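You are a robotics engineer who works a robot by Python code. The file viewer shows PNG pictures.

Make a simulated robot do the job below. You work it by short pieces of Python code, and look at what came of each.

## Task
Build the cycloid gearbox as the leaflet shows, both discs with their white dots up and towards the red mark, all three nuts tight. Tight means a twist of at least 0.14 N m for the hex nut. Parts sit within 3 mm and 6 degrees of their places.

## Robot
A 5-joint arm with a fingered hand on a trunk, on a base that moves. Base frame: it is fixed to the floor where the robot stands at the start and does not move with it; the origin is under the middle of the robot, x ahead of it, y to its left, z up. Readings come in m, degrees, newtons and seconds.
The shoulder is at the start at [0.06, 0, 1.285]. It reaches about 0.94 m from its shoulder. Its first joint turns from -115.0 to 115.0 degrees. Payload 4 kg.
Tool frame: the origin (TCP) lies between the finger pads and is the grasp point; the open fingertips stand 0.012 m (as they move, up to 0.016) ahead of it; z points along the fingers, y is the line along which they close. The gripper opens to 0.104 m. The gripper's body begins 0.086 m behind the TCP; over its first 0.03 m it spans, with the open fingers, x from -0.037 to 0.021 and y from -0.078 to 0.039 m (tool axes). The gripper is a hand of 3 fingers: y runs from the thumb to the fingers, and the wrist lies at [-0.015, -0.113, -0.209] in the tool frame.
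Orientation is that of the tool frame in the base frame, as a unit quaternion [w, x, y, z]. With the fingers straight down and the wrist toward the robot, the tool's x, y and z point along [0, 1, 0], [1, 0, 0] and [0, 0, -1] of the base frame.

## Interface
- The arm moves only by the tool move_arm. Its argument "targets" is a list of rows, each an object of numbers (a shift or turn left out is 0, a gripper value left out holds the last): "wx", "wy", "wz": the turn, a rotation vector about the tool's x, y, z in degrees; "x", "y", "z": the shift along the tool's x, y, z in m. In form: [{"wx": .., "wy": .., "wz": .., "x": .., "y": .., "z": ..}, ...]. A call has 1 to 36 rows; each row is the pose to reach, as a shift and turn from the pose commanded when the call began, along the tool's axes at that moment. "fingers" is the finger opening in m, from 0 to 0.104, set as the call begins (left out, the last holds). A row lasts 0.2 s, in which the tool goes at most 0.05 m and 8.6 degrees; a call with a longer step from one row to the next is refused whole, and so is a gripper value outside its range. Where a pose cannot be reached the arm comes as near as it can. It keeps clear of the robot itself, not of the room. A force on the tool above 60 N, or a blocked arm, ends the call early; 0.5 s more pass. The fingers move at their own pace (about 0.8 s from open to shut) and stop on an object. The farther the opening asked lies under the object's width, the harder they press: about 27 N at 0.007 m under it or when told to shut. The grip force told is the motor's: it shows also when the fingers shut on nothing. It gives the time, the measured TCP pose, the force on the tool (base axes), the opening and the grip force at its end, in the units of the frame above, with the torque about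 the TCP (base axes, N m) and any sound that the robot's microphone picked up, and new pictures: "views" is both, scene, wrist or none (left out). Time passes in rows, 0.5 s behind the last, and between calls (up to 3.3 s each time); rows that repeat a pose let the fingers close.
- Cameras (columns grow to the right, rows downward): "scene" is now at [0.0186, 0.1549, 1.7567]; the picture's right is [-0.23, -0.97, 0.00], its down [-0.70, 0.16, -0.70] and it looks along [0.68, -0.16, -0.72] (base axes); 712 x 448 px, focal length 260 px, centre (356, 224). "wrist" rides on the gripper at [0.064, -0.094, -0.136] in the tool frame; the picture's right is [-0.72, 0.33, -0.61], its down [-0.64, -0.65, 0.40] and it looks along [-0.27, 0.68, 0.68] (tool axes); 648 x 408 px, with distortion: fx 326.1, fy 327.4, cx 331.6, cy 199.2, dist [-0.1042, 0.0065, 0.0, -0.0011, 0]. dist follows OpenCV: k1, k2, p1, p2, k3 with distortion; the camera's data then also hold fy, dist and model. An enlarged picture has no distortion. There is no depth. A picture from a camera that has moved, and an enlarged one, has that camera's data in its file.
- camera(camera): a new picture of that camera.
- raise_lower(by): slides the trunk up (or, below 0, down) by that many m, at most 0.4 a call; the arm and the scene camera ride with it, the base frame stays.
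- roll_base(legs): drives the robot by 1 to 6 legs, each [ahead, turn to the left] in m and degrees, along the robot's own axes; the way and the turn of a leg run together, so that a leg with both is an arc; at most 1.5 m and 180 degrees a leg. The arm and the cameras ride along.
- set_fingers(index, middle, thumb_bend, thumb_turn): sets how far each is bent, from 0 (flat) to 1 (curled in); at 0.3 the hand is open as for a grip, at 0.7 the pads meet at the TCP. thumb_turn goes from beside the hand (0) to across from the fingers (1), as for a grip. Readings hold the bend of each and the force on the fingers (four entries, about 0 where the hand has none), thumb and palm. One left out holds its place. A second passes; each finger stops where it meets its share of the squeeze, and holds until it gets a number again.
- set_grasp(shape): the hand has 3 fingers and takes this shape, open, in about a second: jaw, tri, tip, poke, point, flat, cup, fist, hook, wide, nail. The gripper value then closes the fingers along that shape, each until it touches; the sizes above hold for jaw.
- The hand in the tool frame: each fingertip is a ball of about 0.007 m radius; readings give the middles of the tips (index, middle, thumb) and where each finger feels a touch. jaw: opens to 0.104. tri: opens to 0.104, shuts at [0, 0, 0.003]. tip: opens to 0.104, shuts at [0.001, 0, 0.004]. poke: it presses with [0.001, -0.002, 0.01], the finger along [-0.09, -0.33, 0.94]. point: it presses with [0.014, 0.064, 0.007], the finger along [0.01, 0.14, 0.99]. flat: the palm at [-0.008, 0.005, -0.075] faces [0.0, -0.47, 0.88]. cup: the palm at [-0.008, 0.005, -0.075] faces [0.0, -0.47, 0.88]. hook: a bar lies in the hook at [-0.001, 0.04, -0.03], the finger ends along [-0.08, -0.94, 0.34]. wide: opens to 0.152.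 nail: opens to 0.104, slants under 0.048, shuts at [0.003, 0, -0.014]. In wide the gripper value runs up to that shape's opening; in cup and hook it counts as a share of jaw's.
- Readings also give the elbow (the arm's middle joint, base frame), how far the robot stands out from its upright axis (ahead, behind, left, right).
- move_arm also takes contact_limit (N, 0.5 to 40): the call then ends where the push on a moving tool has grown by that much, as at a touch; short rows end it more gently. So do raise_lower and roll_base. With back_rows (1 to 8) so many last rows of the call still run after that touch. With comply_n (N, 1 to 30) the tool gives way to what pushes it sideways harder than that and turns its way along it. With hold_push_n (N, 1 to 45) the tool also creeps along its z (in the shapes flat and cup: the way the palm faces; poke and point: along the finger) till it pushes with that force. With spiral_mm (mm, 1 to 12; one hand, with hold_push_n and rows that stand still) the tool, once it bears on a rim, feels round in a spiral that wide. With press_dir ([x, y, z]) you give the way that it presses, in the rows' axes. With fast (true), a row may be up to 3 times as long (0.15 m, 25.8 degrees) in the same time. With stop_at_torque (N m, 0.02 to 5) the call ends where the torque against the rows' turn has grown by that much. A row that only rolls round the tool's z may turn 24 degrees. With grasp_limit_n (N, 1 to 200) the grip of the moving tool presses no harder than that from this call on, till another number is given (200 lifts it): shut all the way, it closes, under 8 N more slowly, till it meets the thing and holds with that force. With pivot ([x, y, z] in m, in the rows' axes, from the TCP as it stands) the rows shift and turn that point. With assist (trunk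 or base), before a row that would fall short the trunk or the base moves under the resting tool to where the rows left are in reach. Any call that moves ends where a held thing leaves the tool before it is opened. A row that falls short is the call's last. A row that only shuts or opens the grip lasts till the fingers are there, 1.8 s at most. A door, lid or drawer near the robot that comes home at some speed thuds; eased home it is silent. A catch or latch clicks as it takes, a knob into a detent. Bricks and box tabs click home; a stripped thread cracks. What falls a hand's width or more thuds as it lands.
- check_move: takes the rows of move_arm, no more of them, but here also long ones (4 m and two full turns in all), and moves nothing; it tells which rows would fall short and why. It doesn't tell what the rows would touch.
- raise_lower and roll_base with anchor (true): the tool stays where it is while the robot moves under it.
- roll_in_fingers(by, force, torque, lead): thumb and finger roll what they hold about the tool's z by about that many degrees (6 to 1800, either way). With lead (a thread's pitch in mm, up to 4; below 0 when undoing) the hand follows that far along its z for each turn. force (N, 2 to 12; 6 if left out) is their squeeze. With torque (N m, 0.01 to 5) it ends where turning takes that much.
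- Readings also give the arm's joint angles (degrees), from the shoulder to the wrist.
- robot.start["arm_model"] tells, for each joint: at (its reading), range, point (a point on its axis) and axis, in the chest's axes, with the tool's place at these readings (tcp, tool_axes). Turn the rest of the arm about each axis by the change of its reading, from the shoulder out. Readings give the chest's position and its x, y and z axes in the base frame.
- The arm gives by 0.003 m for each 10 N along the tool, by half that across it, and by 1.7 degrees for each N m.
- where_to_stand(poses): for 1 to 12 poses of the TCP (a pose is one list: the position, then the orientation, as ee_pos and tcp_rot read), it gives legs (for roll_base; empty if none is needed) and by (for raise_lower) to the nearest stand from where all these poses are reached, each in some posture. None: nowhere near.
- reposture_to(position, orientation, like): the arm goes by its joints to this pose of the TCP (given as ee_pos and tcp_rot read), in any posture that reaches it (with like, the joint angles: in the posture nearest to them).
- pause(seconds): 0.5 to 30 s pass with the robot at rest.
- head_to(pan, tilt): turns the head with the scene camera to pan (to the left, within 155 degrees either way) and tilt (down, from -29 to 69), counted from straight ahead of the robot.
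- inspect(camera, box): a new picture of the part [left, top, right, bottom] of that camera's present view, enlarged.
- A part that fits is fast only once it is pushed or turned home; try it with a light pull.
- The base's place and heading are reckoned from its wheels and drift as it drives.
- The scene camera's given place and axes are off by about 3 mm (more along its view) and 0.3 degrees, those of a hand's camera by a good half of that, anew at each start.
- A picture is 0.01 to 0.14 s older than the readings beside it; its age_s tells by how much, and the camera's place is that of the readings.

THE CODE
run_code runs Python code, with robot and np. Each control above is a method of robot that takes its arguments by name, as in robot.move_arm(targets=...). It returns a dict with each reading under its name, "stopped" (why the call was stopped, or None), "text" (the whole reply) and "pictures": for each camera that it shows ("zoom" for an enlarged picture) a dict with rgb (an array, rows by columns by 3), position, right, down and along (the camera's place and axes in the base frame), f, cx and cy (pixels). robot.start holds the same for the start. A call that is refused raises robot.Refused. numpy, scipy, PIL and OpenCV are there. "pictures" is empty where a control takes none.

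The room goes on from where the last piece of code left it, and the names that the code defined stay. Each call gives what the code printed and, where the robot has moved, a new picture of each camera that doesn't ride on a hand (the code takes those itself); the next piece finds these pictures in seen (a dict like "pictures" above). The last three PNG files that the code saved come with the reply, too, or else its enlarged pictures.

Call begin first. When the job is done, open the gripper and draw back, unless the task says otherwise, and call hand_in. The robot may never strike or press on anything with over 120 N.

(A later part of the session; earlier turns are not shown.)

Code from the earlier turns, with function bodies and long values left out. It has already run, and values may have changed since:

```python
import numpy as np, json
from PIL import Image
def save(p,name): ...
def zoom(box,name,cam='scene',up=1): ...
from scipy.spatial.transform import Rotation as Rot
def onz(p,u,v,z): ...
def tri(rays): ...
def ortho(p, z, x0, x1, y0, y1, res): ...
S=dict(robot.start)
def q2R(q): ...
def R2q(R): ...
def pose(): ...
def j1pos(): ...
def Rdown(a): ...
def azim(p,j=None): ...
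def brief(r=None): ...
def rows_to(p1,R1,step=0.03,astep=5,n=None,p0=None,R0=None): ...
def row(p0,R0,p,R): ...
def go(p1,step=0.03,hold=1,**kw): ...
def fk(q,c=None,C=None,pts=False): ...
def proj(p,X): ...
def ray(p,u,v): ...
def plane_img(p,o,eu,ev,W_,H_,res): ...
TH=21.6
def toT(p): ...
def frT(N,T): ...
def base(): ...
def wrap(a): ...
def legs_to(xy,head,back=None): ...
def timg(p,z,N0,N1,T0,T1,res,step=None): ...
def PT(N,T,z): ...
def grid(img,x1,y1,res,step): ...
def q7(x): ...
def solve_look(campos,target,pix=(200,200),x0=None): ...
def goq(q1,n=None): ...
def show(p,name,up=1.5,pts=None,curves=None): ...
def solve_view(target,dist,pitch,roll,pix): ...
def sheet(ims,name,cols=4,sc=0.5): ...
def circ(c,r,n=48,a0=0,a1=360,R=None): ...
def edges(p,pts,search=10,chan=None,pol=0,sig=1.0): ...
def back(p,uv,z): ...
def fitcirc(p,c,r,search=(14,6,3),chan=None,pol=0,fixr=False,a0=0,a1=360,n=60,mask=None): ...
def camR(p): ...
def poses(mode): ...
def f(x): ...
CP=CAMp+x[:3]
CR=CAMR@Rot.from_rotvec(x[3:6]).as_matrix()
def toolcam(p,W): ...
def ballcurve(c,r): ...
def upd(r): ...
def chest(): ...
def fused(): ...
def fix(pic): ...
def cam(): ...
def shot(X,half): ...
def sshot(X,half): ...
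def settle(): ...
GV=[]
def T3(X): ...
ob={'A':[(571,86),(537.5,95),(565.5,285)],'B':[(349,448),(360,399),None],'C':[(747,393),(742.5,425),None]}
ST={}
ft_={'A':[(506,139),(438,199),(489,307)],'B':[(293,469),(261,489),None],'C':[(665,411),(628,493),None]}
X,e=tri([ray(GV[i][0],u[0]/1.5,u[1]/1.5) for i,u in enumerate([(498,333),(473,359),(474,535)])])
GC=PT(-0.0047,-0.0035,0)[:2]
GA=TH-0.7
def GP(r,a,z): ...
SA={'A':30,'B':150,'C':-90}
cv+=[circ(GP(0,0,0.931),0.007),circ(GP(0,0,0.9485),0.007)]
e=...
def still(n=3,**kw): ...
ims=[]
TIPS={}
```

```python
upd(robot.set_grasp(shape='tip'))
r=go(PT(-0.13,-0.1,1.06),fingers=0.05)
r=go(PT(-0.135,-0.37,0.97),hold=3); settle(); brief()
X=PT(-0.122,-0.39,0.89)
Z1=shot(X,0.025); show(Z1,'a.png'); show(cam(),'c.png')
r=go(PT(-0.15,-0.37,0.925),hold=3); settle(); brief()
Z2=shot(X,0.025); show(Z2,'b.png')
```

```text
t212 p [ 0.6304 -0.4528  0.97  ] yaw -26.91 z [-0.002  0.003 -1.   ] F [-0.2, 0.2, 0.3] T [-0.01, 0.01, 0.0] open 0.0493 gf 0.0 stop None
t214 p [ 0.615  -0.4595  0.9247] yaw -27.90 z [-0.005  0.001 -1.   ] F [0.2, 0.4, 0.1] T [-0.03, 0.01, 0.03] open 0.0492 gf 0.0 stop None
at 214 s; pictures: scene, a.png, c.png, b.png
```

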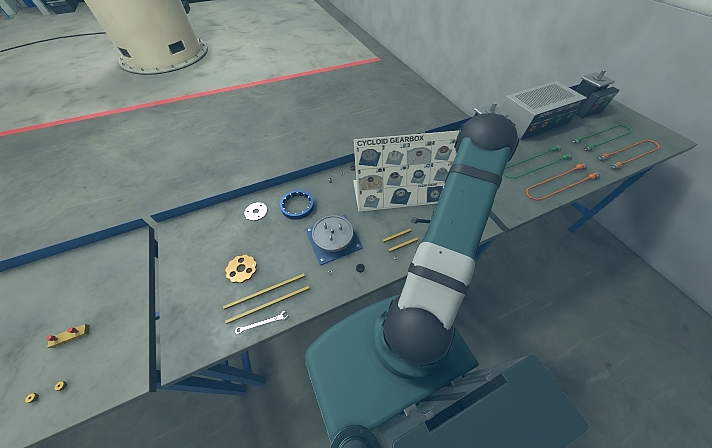

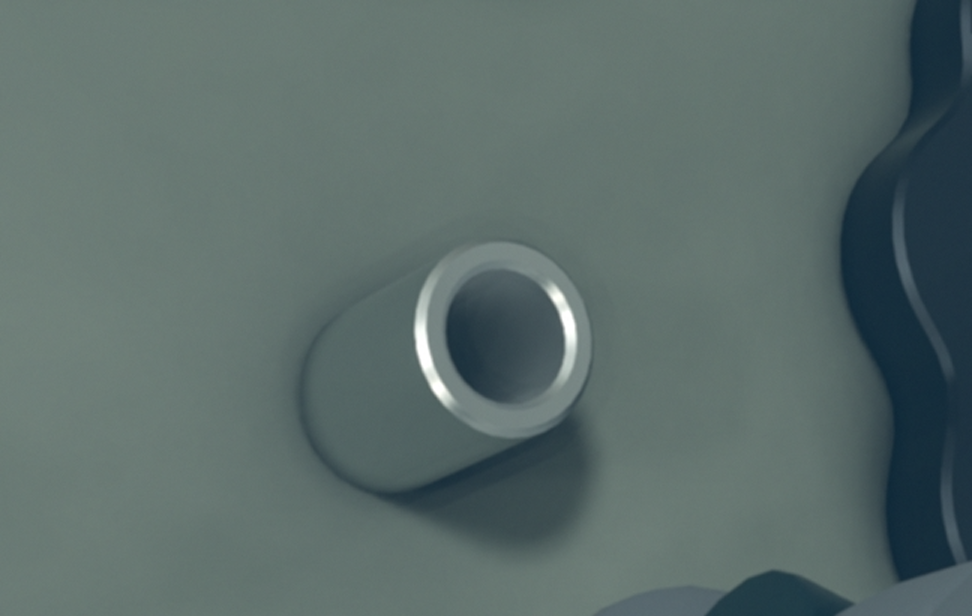

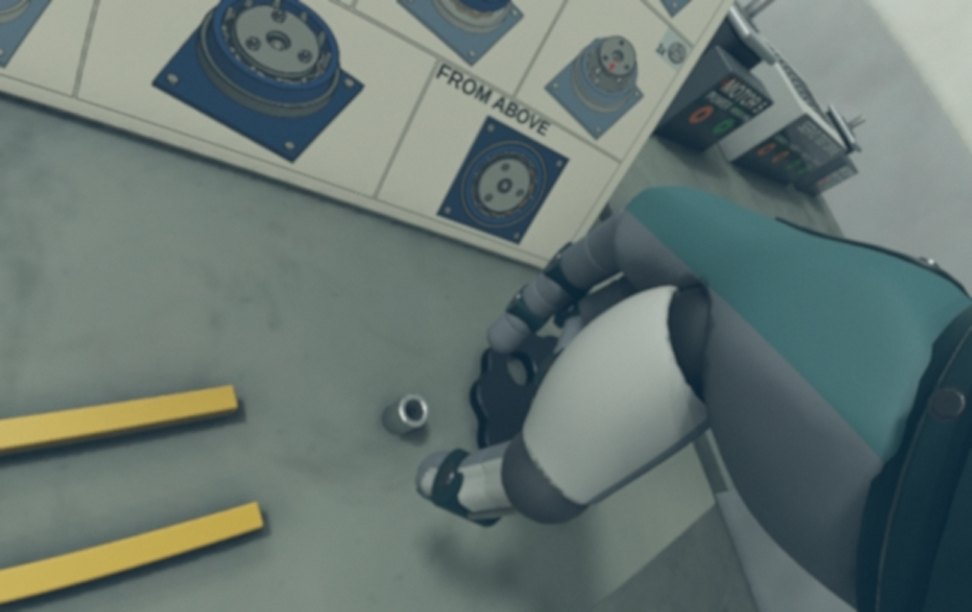

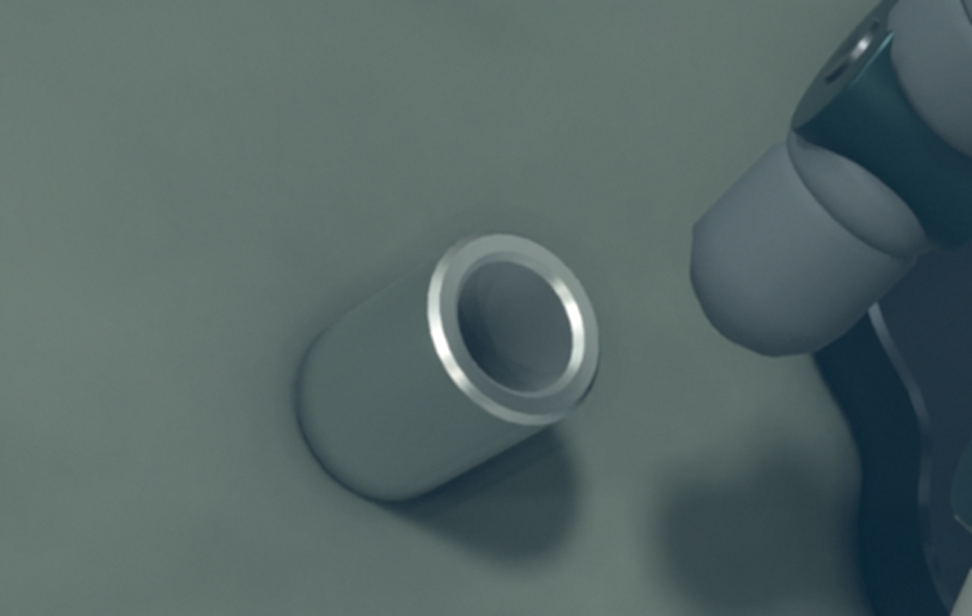

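```python
r=go(PT(-0.2,-0.37,0.925)); r=go(PT(-0.2,-0.37,0.902),hold=2); brief()
r=upd(robot.move_arm(targets=[dict(z=0.001*k) for k in range(1,16)],contact_limit=2.0)); print(r['text'])
p,R=fused(); print(p[2], [ (p+R@np.array(t))[2] for t in S['fingertips']])
r=go(PT(-0.2,-0.37,0.93))
for z in (0.900,0.902,0.904):
  for Z,u in ((Z1,(505,336)),(Z2,(515,327))):
    c,r_,e,_=fitcirc(Z,onz(Z,u[0]/1.5,u[1]/1.5,z),0.0053,search=(6,4,3)); print(T3(c),round(r_,5),round(e,3))
```

```text
t216 p [ 0.571  -0.4793  0.901 ] yaw -32.67 z [ 0.003 -0.001 -1.   ] F [-0.2, 0.0, 0.8] T [0.0, -0.02, -0.01] open 0.0492 gf 0.0 stop None
clock: 218.8
ee_pos: [0.5733, -0.4771, 0.8919]
tcp_rot: [0.0, 0.877, 0.481, 0.002]
wrist_force: [0.4, 0.4, 1.2]
torque: [0.03, -0.05, -0.02]
opening: 0.0492
grasp_force: 0.1
shape: tip
bend: [0.5, 0.93, 0.51, 1.0]
finger forces: [0.9, 0.1, 0.0, 0.0, 0.1, 0.1]
fingertips: [[-0.0004, 0.0317, 0.0042], [-0.0087, -0.0039, -0.0463], [-0.0002, -0.0331, 0.0027]]
touch: [[0.0027, 0.035, 0.0122], -, -]
joint angles: [54.4, 59.8, 0.0, 118.8, 0.0, -35.7, 0.1]
elbow: [0.4277, -0.4045, 1.4554]
joints allow a turn about the tool's z of: [0.0, 0.0]
trunk travel left (down, up): [-0.829, 0.161]
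robot x, y, heading: [0.1081, -0.2582, 21.7]
stands out: [0.388, 0.286, 0.326, 0.422]
chest position: [0.109, -0.2587, 1.3161]
chest axes: [[0.9283, 0.3717, 0.0], [-0.3717, 0.9283, 0.0], [0.0, 0.0, 1.0]]
head pan, tilt: [-24.9, 55.1]
stopped in row 13: the force on the tool changed by as much as was asked; the commanded pose now lies on the row's line, as far along as the tool got
0.891968738311036 [np.float64(0.8878195993868139), np.float64(0.9382461473375603), np.float64(0.8892145092425441)]
[-0.1261 -0.3841  0.9   ] 0.00539 0.01
[-0.1264 -0.3839  0.9   ] 0.00538 0.02
[-0.1263 -0.3828  0.902 ] 0.00534 0.009
[-0.1268 -0.3823  0.902 ] 0.00531 0.02
[-0.1265 -0.3815  0.904 ] 0.00529 0.009
[-0.1273 -0.3807  0.904 ] 0.00524 0.02
at 220 s; pictures: scene
```

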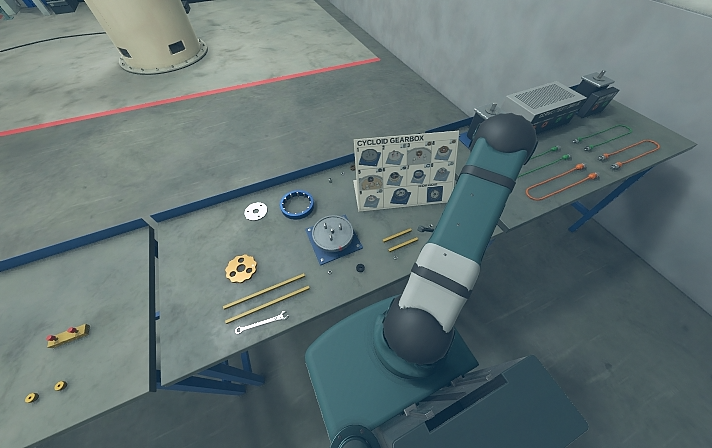

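```python
TZ=0.880
c,r_,e,_=fitcirc(Z2,onz(Z2,515/1.5,327/1.5,0.899),0.0053,search=(6,4,3)); print(T3(c))
cv=[circ(c,0.0053),circ(c,0.008),circ(np.r_[c[:2],0.8805],0.008)]
show(Z2,'a.png',curves=cv);show(Z1,'b.png',curves=cv)
S2=c
```

```text
[-0.1261 -0.3847  0.899 ]
at 220 s; pictures: a.png, b.png
```

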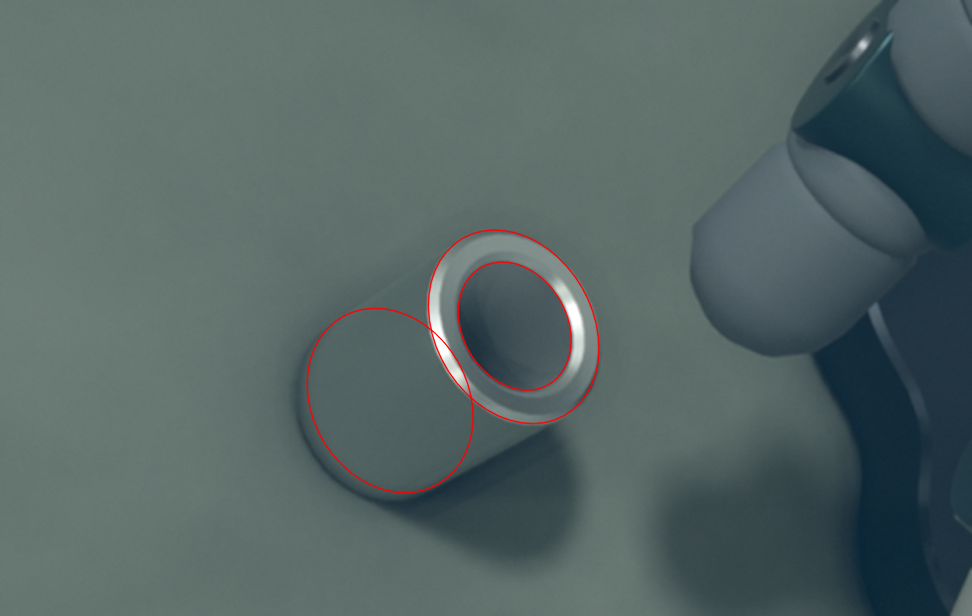

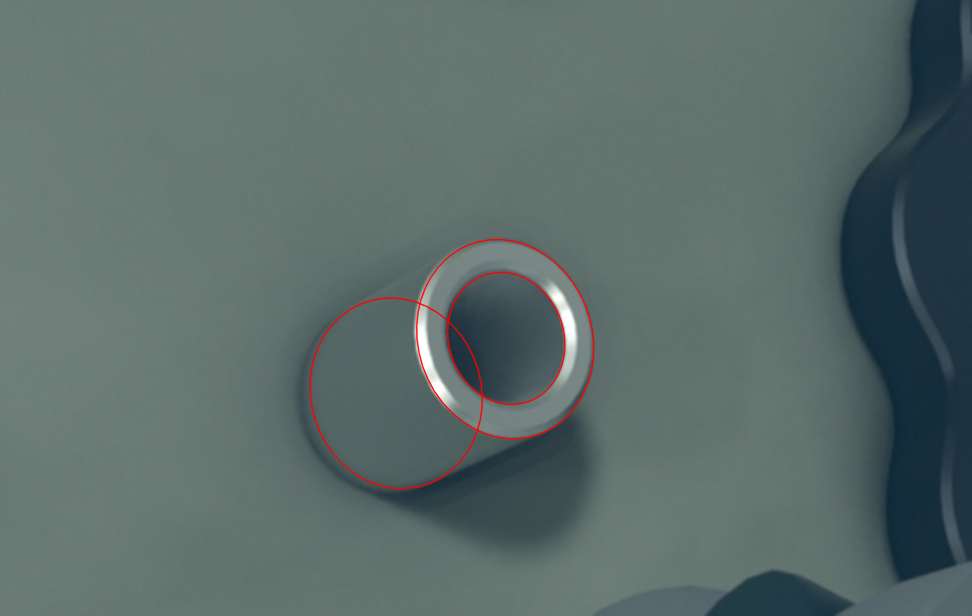

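```python
pose_raw=pose
def pose(): 
    p,R=pose_raw(); pf,Rf=fk(S['joint angles'])
    return 0.6*pf+0.4*p, Rot.from_rotvec(0.3*Rot.from_matrix(R@Rf.T).as_rotvec()).as_matrix()@Rf
fused=pose
def goto(p1,tol=0.0005,it=3,step=0.02,**kw):
    r=go(p1,step=step,hold=2,**kw)
    for i in range(it):
        if r['stopped']: break
        if np.linalg.norm(pose()[0]-p1)<tol: break
        r=go(p1,hold=2)
    return r
def info():
    p,R=pose(); print('t%.0f'%S['clock'],'TCP',T3(p),'yawT %.2f'%wrap(np.degrees(np.arctan2(R[1,1],R[0,1]))-TH),'tilt',np.degrees(R[2,:2]).round(2),'F',S['wrist_force'],'T',S['torque'],'op',S['opening'],'gf',S['grasp_force'],'ff',S['finger forces'],'| stop:',S['stopped'], '| '+S['text'].split('head pan, tilt')[-1].split('\n',1)[-1] if '\n' in S['text'].split('head pan, tilt')[-1] else '')
def tcp_for(X,off):
    """TCP such that tool point off lands at X (fingers down)"""
    p=np.array(X,float)
    for _ in range(3): p=np.array(X)-Rdown(azim(p))@np.array(off)
    return p
S2=fitcirc(Z2,onz(Z2,515/1.5,327/1.5,0.8997),0.0053,search=(6,4,3))[0]
g=tcp_for(np.r_[S2[:2],0.893],[0.0005,-0.0005,0.004])
goto(g+[0,0,0.035],fingers=0.032); info()
goto(g,step=0.008); info()
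Z=shot(S2-[0,0,0.008],0.025); show(Z,'a.png',curves=[circ(S2,0.0053)])
c=fitcirc(Z,S2,0.0053,search=(10,4,3))[0]; p,R=pose(); print(R.T@(c-p),S['fingertips'])
```

```text
t223 TCP [-0.1264 -0.3843  0.9325] yawT -48.84 tilt [ 0.14 -0.03] F [-0.6, -0.3, -0.5] T [0.04, 0.02, 0.01] op 0.0341 gf 0.0 ff [0.1, 0.0, 0.0, 0.1, 0.0, 0.0] | stop: None 
t226 TCP [-0.1265 -0.385   0.897 ] yawT -48.68 tilt [0.03 0.36] F [-0.6, 0.5, -0.2] T [0.01, -0.02, 0.0] op 0.0341 gf 0.0 ff [0.0, 0.0, 0.1, 0.1, 0.1, 0.0] | stop: None 
[ 0.00131532 -0.00025465 -0.00270907] [[0.0001, 0.0233, 0.0042], [-0.0087, -0.0039, -0.0463], [0.0004, -0.0244, 0.0032]]
at 226 s; pictures: scene, a.png
```

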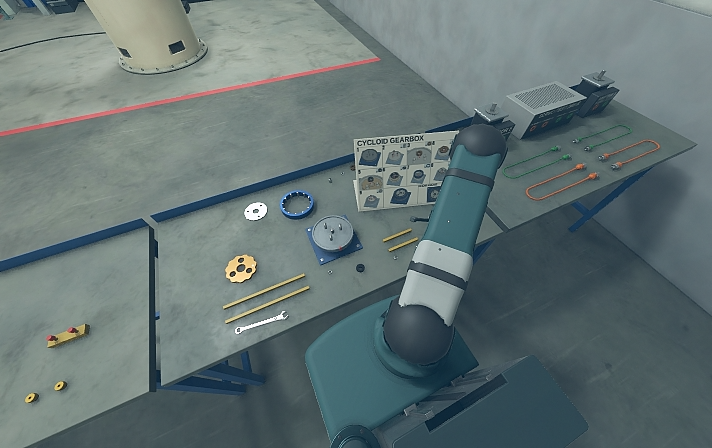

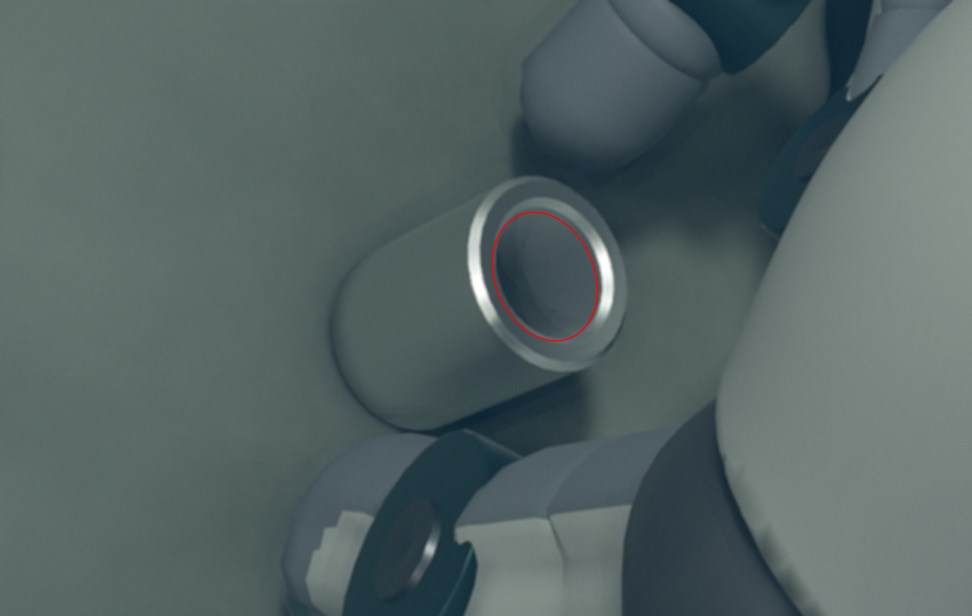

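```python
r=still(8,fingers=0.0,grasp_limit_n=8); info(); print(S['fingertips'],S.get('touch'))
p,R=pose(); r=go(p+[0,0,0.03],step=0.008,hold=2); info()
def tshot(off,half):
    """zoom around a point given in the tool frame; the picture's camera is given in the TOOL-aligned frame (x=tool y, y=tool x, z=-tool z)"""
    p,R=pose(); Z=shot(p+R@np.array(off),half); q={k:v for k,v in Z.items() if isinstance(k,str)}
    M=np.array([[0,1,0],[1,0,0],[0,0,-1.]]); C_=M@CR
    q.update(position=M@CP,right=C_[:,0],down=C_[:,1],along=C_[:,2]); return q
Zt=tshot([0,0,0.007],0.022)
c=fitcirc(Zt,[0,0.001,0.0027],0.0053,search=(14,6,3)); print(c[:3])
show(Zt,'a.png',curves=[circ(c[0],0.0053),circ(c[0],0.008),circ(c[0]-[0,0,0.0195],0.008)])
```

```text
t229 TCP [-0.1266 -0.3848  0.8969] yawT -48.62 tilt [-0.02  0.29] F [-0.8, -0.1, -0.5] T [0.03, 0.0, 0.02] op 0.0131 gf 8.6 ff [7.0, 0.0, 0.0, 0.1, 7.1, 0.0] | stop: None 
[[0.001, 0.0123, 0.0037], [-0.0098, -0.0033, -0.0581], [0.0003, -0.0143, 0.0033]] [[0.0007, 0.0068, 0.0039], None, [-0.0001, -0.0078, 0.0022]]
t230 TCP [-0.1262 -0.3852  0.9263] yawT -48.62 tilt [-0.04  0.27] F [0.1, 0.9, 0.4] T [-0.01, 0.0, 0.01] op 0.0131 gf 8.1 ff [7.1, 0.0, 0.0, 0.1, 7.2, 0.0] | stop: None 
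(array([0.00078368, 0.00134756, 0.0027    ]), np.float64(0.006227245239223437), 0.1366340606298428)
at 230 s; pictures: scene, a.png
```

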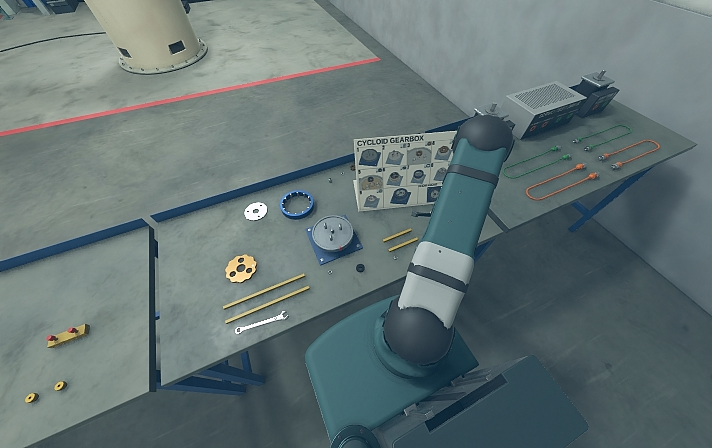

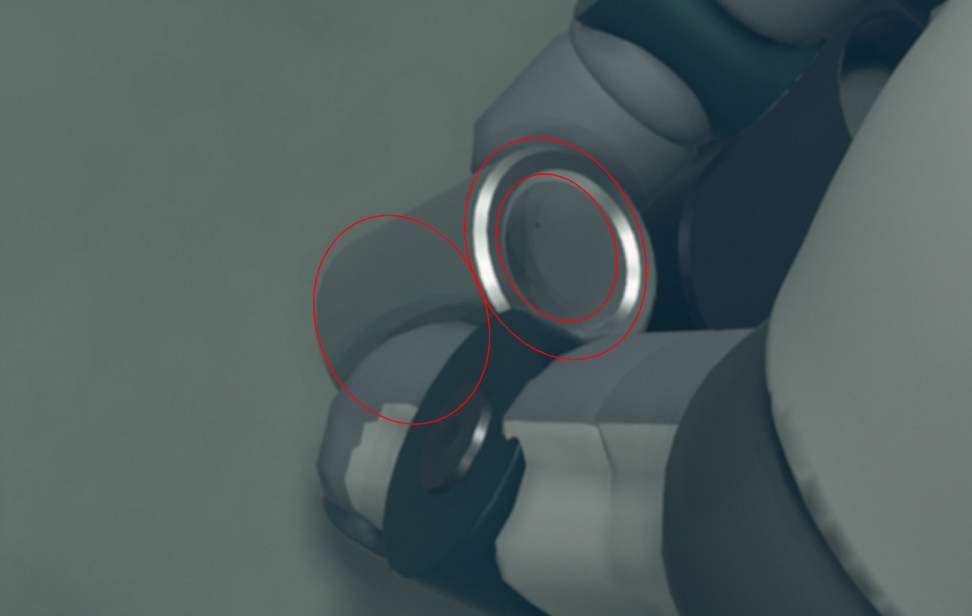

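```python
p,R=pose(); go(p+[0,0,0.1])
go(PT(-0.1,-0.1,1.03))
OFF=np.array([0.0008,-0.0002,0.017])
g=tcp_for(GP(0.034,30,0.972),OFF)
go(g+[0,0,0.03]); goto(g,step=0.01); settle(); info()
def studcurves():
    cv=[]
    for a in SA.values(): cv+=[circ(GP(0.034,a,0.966),0.003),circ(GP(0.034,a,0.930),0.005),circ(GP(0.034,a,0.950),0.005)]
    return cv
def held(off,r): p,R=pose(); return circ(p+R@np.array(off),r,R=R)
Z=shot(GP(0.034,30,0.965),0.035)
show(Z,'a.png',up=2,curves=studcurves()+[held(OFF,0.008),held(OFF-[0,0,0.02],0.008)])
```

```text
t240 TCP [0.025  0.0124 0.9905] yawT -0.59 tilt [-0.08 -0.07] F [0.4, 0.4, -1.4] T [-0.01, 0.0, -0.01] op 0.0123 gf 8.1 ff [6.4, 0.1, 0.0, 0.0, 6.5, 0.0] | stop: None
at 240 s; pictures: scene, a.png
```

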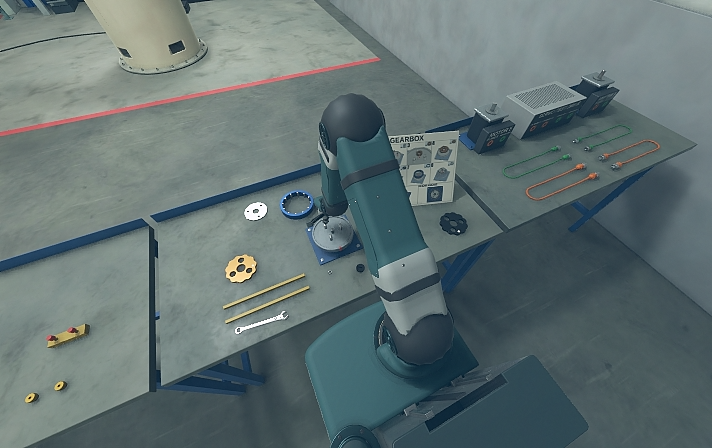

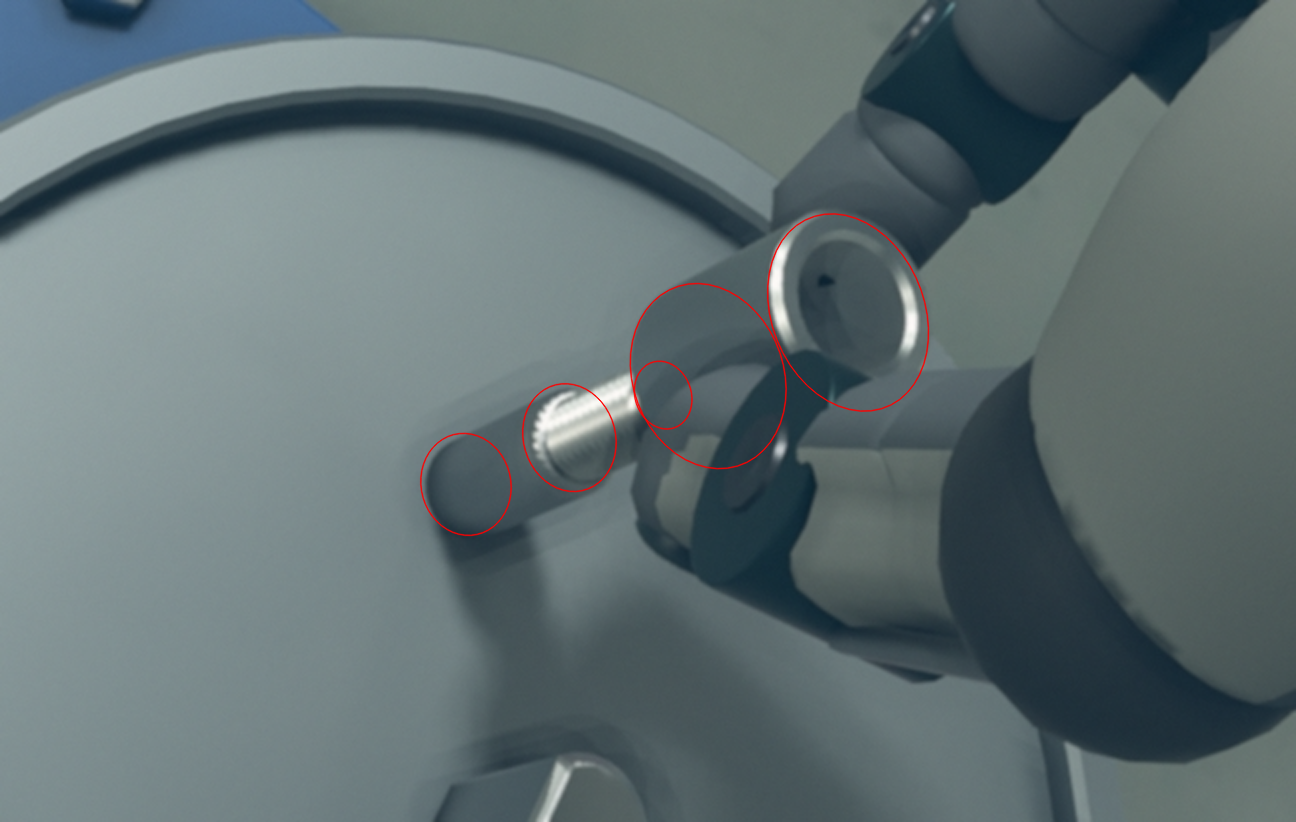

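```python
def down(dz,lim=3.0,step=0.002,**kw):
    p,R=pose(); n=int(np.ceil(abs(dz)/step)); n=min(n,36); d=R.T@np.array([0,0,-dz])
    return upd(robot.move_arm(targets=[dict(x=float(d[0]*k/n),y=float(d[1]*k/n),z=float(d[2]*k/n)) for k in range(1,n+1)],contact_limit=lim,**kw))
r=down(0.018); info()
if not r['stopped']:
    r=down(0.028,step=0.0015); info()
Z=shot(GP(0.034,30,0.945),0.035)
show(Z,'a.png',up=2,curves=studcurves()+[held(OFF,0.008),held(OFF-[0,0,0.02],0.008)])
```

```text
t242 TCP [0.0251 0.0122 0.972 ] yawT -0.54 tilt [-0.12 -0.14] F [0.0, -0.2, -0.2] T [0.0, 0.01, -0.03] op 0.0123 gf 8.2 ff [6.6, 0.0, 0.0, 0.0, 6.6, 0.0] | stop: None 
t246 TCP [0.0246 0.0125 0.9464] yawT -0.59 tilt [-0.06 -0.03] F [0.4, -0.6, 1.8] T [0.04, 0.0, -0.02] op 0.0124 gf 8.2 ff [7.4, 0.0, 0.1, 0.0, 7.5, 0.0] | stop: stopped in row 19: the force on the tool changed by as much as was asked; the commanded pose now lies on the row's line, as far along as the tool got | stopped in row 19: the force on the tool changed by as much as was asked; the commanded pose now lies on the row's line, as far along as the tool got
at 246 s; pictures: scene, a.png
```

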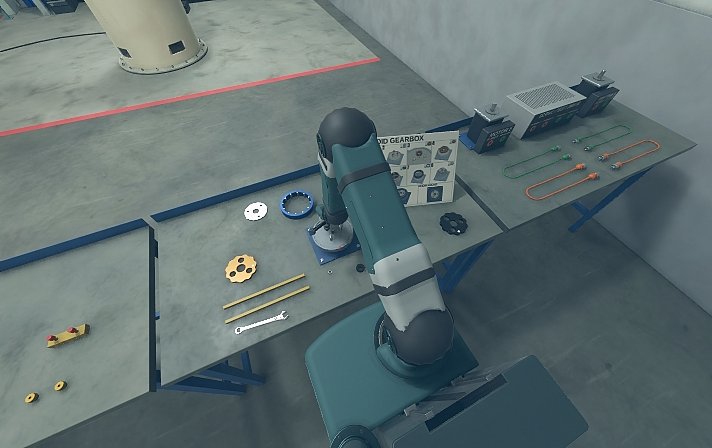

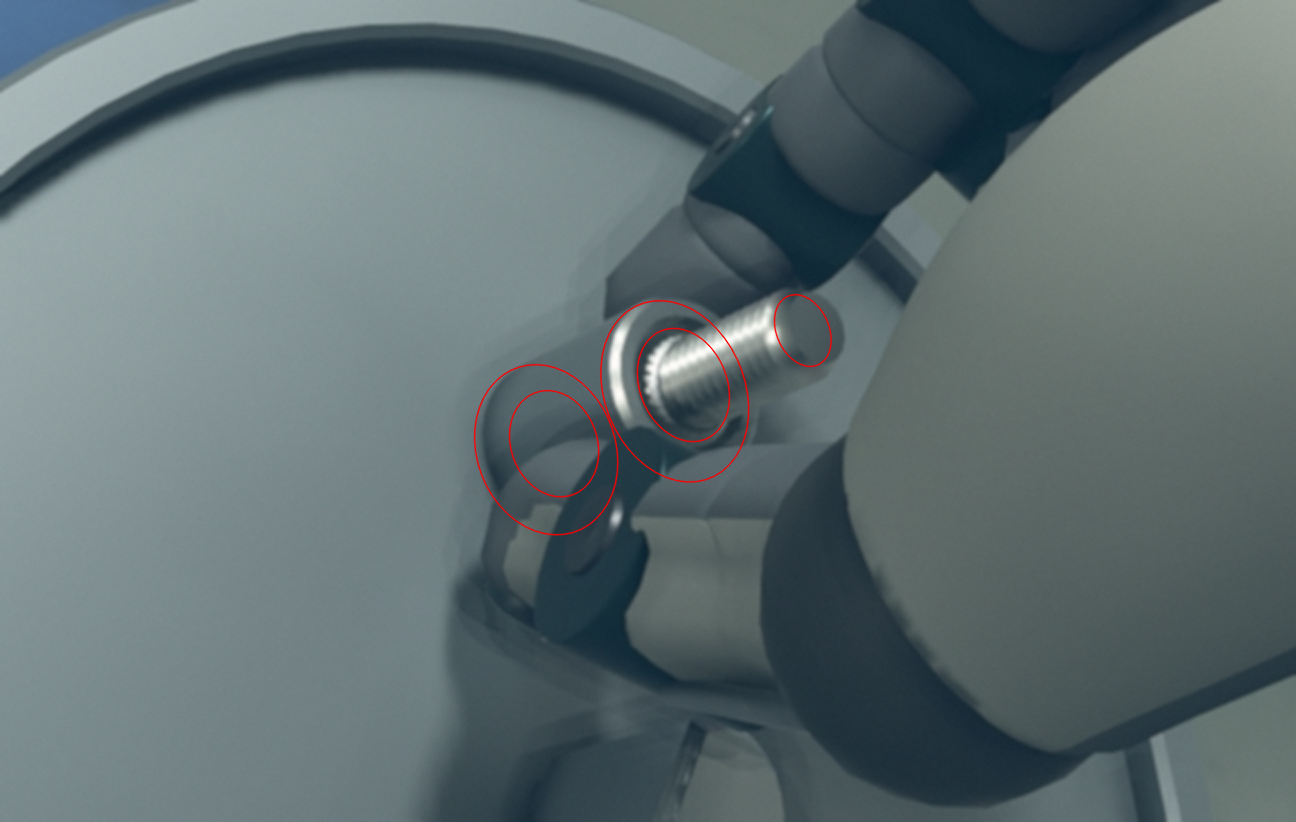

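```python
def info():
    p,R=pose(); ex=S['text'].split('head pan, tilt')[-1].split('\n',1); ex=ex[1] if len(ex)>1 else ''
    print('t%.0f'%S['clock'],'TCP',T3(p),'yawT %.2f'%wrap(np.degrees(np.arctan2(R[1,1],R[0,1]))-TH),'tilt',np.degrees(R[2,:2]).round(2),'F',S['wrist_force'],'T',S['torque'],'op',S['opening'],'gf',S['grasp_force'],'ff',S['finger forces'],'|',ex[:400].replace("the force on the tool changed by as much as was asked; the commanded pose now lies on the row's line, as far along as the tool got",'touch'))
still(4,fingers=0.026); info()
p,R=pose(); go(p+[0,0,0.06],step=0.012); info()
go(PT(0.0,0.06,1.08)); go(PT(0.02,0.15,1.15),hold=3); settle()
ZL1=sshot(PT(0.2,-0.2,1.05),0.14); show(ZL1,'a.png')
p,R,P=fk(S['joint angles'],pts=True)
ZW=sshot(P[3]*0.7+p*0.3,0.2)
def ball(pic,c,r):
    d=c-pic['position']; d=d/np.linalg.norm(d); a=np.cross(d,[1,0,0]);a/=np.linalg.norm(a); return circ(c,r,R=np.stack([a,np.cross(d,a),d],1))
show(ZW,'b.png',curves=[ball(ZW,P[3],0.04),ball(ZW,P[4],0.04),ball(ZW,p+R@CP,0.02)],pts=[p])
show(cam(),'c.png')
```

```text
t248 TCP [0.0243 0.0126 0.9456] yawT -0.59 tilt [-0.08 -0.14] F [-0.8, 0.0, 0.2] T [0.01, 0.01, -0.05] op 0.0282 gf 0.0 ff [0.1, 0.0, 0.0, 0.0, 0.1, 0.0] | 
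t250 TCP [0.0247 0.013  1.0062] yawT -0.84 tilt [0.11 0.09] F [1.2, -0.7, 0.4] T [-0.02, -0.02, 0.0] op 0.0282 gf 0.0 ff [0.0, 0.1, 0.0, 0.0, 0.0, 0.1] |
at 253 s; pictures: scene, a.png, b.png, c.png
```

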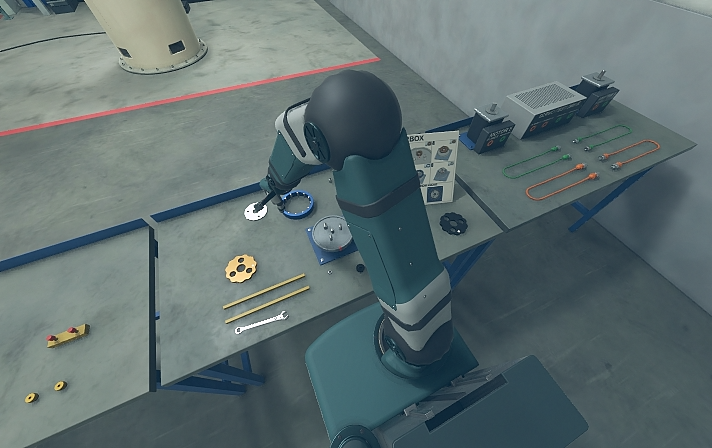

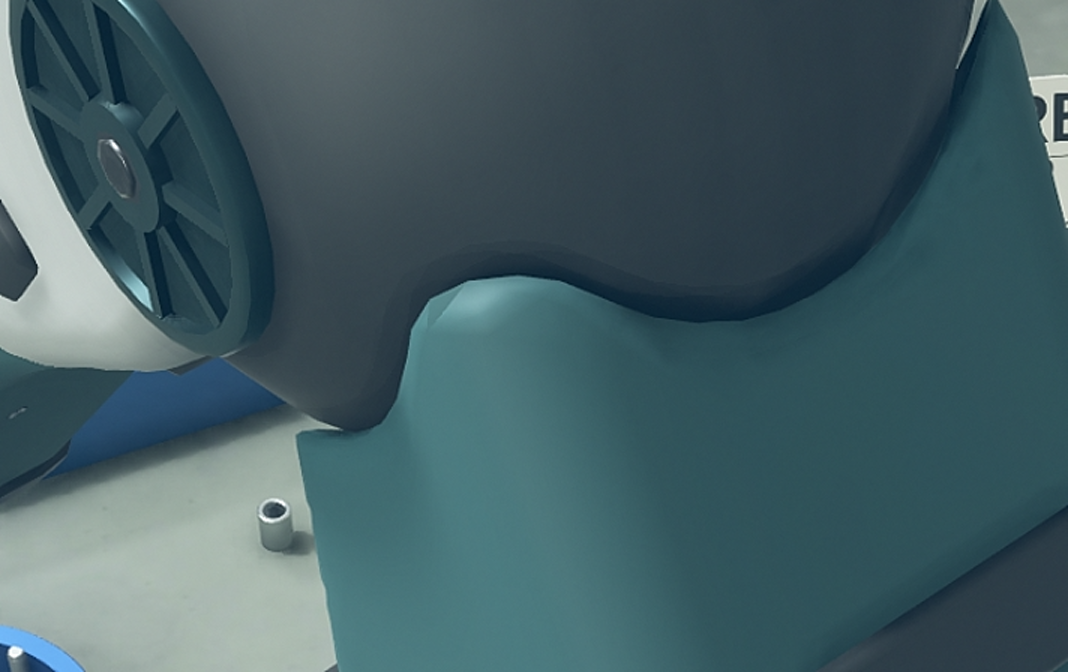

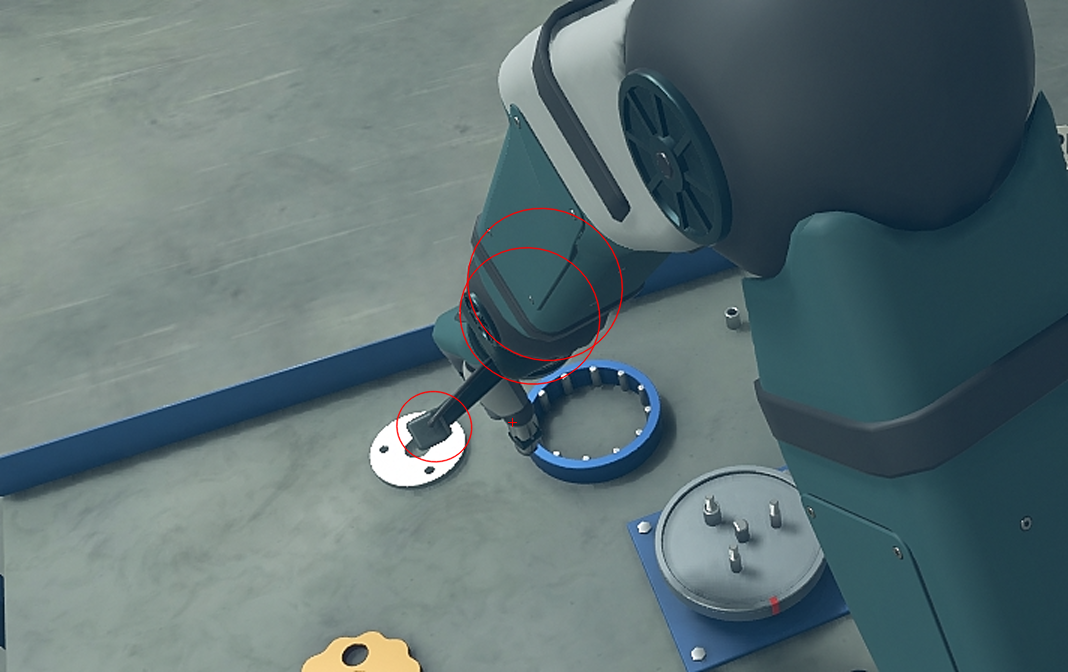

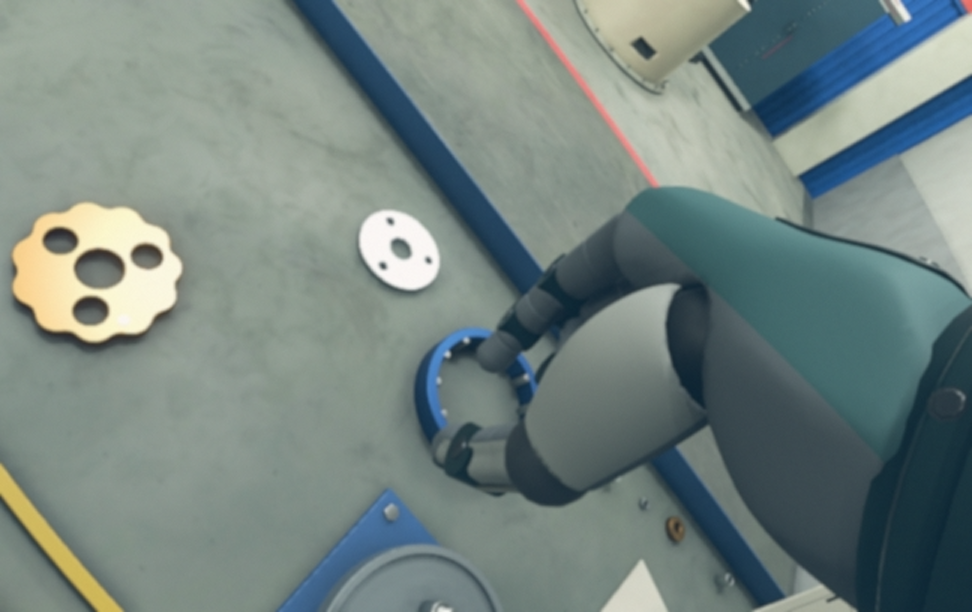

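```python
LEAF=np.array([PT(0.079,-0.150,0.88),PT(-0.037,-0.562,0.88),PT(0.102,-0.610,1.138),PT(0.222,-0.197,1.138)])
def leafpts(L):
    u,v=np.meshgrid(np.linspace(0,1,60),np.linspace(0,1,40)); u=u.ravel()[:,None]; v=v.ravel()[:,None]
    P=(L[0]*(1-u)+L[1]*u)*(1-v)+(L[3]*(1-u)+L[2]*u)*v
    ribs=[]
    for s_ in (0.18,0.82):
        top=(L[3]*(1-s_)+L[2]*s_); bot=L[0]*(1-s_)+L[1]*s_; rear=np.r_[top[:2]+0.03*(top-bot)[:2]/np.linalg.norm((top-bot)[:2]),0.88]
        for t in np.linspace(0,1,30): ribs.append(rear*(1-t)+(bot+0.9*(top-bot))*t)
    return np.vstack([P,ribs])
LP=leafpts(LEAF)
def segd(P,a,b,r0,r1):
    d=b-a; t=np.clip((P-a)@d/(d@d),0,1); return (np.linalg.norm(P-a-t[:,None]*d,axis=1)-(r0+(r1-r0)*t)).min()
def ik(p,R,c,C):
    w=p+R@np.array([-0.0151,-0.1135,-0.2091]); d=C.T@(w-c)-np.array([0.06,0,0]); az=np.arctan2(d[1],d[0]); r=np.hypot(d[0],d[1]); D=np.hypot(r,d[2])
    L1,L2=0.3414,0.3566
    if D>L1+L2: return None
    th=np.degrees(np.arctan2(r,d[2])); a1=np.degrees(np.arccos((L1*L1+D*D-L2*L2)/(2*L1*D))); a2=np.degrees(np.arccos((L2*L2+D*D-L1*L1)/(2*L2*D)))
    j2=th-a1-6.3; j24=th+a2+6.0; ax=C.T@R@np.array([0,0.602,0.7986]); pit=np.degrees(np.arctan2(ax[0]*np.cos(az)+ax[1]*np.sin(az),ax[2]))%360
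    return [-np.degrees(az),j2,0,j24-j2,0,pit-j24,0]
def clearance(q,c,C,P=None):
    P=LP if P is None else P
    p,R,J=fk(q,c,C,pts=True); t=lambda *v:p+R@np.array(v)
    return dict(fore=segd(P,J[2],J[3],0.06,0.042),wrist=segd(P,J[3],t(-0.015,-0.05,-0.125),0.042,0.042),palm=segd(P,t(-0.005,-0.045,-0.1),t(-0.005,0.02,-0.09),0.035,0.03),thumb=segd(P,t(0,-0.045,-0.08),t(0,-0.025,0),0.022,0.01),cam=segd(P,t(0.064,-0.094,-0.136),t(0.02,-0.08,-0.15),0.02,0.012))
def Rtilt(a,tau): return Rdown(a)@Rot.from_rotvec([np.radians(tau),0,0]).as_matrix()
def standC(N,T,h,z):
    a=np.radians(TH+h); return np.r_[frT(N,T),z],np.array([[np.cos(a),-np.sin(a),0],[np.sin(a),np.cos(a),0],[0,0,1]])
print(Rtilt(0,10)[:,2])
for name,X in [('S1',PT(0.293,-0.109,0.897)),('S3',PT(0.338,-0.36,0.897)),('cam',PT(0.331,-0.247,0.892)),('nut',PT(0.316,-0.184,0.88))]:
  for T in (-0.2,0.0,0.1,0.2):
    for z in (1.3,1.47):
        c,C=standC(-0.33,T,0,z); j=c+C@[0.06,0,0]; o=[]
        for tau in (0,8,16,24):
            q=ik(X,Rtilt(azim(X,j),tau),c,C)
            if q is None: o.append('   -      '); continue
            cl=clearance(q,c,C); k=min(cl,key=cl.get); o.append('%5.0f %-5s'%(cl[k]*1000,k))
        print(name,T,z,'az %.0f'%(azim(X,j)-TH),*o)
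```

```text
[-0.17364818  0.         -0.98480775]
S1 -0.2 1.3 az 8     8 wrist    16 wrist    23 fore     34 fore 
S1 -0.2 1.47 az 8     8 wrist    16 wrist    23 fore     35 fore 
S1 0.0 1.3 az -12    40 wrist    42 wrist    43 fore     46 fore 
S1 0.0 1.47 az -12    40 wrist    42 wrist    44 fore     46 fore 
S1 0.1 1.3 az -22    54 wrist    53 wrist    52 wrist    51 fore 
S1 0.1 1.47 az -22    54 wrist    53 wrist    52 wrist    51 fore 
S1 0.2 1.3 az -30    65 wrist    62 wrist    58 wrist    55 fore 
S1 0.2 1.47 az -30    65 wrist    62 wrist    58 wrist    -      
S3 -0.2 1.3 az -16   -25 fore      2 fore     24 fore     38 fore 
S3 -0.2 1.47 az -16   -23 fore      4 fore     25 fore     24 fore 
S3 0.0 1.3 az -32   -36 fore    -14 fore     -4 fore     -      
S3 0.0 1.47 az -32   -43 fore     -          -          -      
S3 0.1 1.3 az -38   -41 fore     -          -          -      
S3 0.1 1.47 az -38    -          -          -          -      
S3 0.2 1.3 az -44    -          -          -          -      
S3 0.2 1.47 az -44    -          -          -          -      
cam -0.2 1.3 az -6   -41 fore    -23 fore      2 fore     21 fore 
cam -0.2 1.47 az -6   -41 fore    -21 fore      4 fore     21 fore 
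cam 0.0 1.3 az -24   -39 fore    -33 fore    -10 fore      4 fore 
cam 0.0 1.47 az -24   -39 fore    -33 fore    -15 fore     -      
cam 0.1 1.3 az -31   -42 fore    -38 fore    -21 fore    -24 fore 
cam 0.1 1.47 az -31   -42 fore     -          -          -      
cam 0.2 1.3 az -38   -26 fore    -31 fore     -          -      
cam 0.2 1.47 az -38    -          -          -          -      
nut -0.2 1.3 az 0   -40 fore    -40 fore    -24 fore     -2 fore 
nut -0.2 1.47 az 0   -40 fore    -40 fore    -23 fore     -3 fore 
nut 0.0 1.3 az -19   -14 fore    -15 fore    -15 fore     -4 fore 
nut 0.0 1.47 az -19   -14 fore    -15 fore    -15 fore     -8 fore 
nut 0.1 1.3 az -27     2 wrist    -1 fore     -5 fore     -2 fore 
nut 0.1 1.47 az -27     2 wrist    -1 fore     -          -      
nut 0.2 1.3 az -34    16 wrist    11 fore      7 fore     -      
nut 0.2 1.47 az -34    -          -          -          -
at 253 s; pictures: none, as the robot has not moved
```

```python
go(PT(-0.1,-0.1,1.15))
r=upd(robot.head_to(pan=75,tilt=25)); PL=r['pictures']['scene']; show(PL,'a.png')
Image.fromarray(timg(PL,0.0,-2.5,4.0,0.0,9.0,0.01,1.0)).save('b.png')
Zf=robot.inspect(camera='scene',box=[200,60,480,240])['pictures']['zoom']; show(Zf,'c.png')
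```

```text
at 258 s; pictures: scene, a.png, b.png, c.png
```

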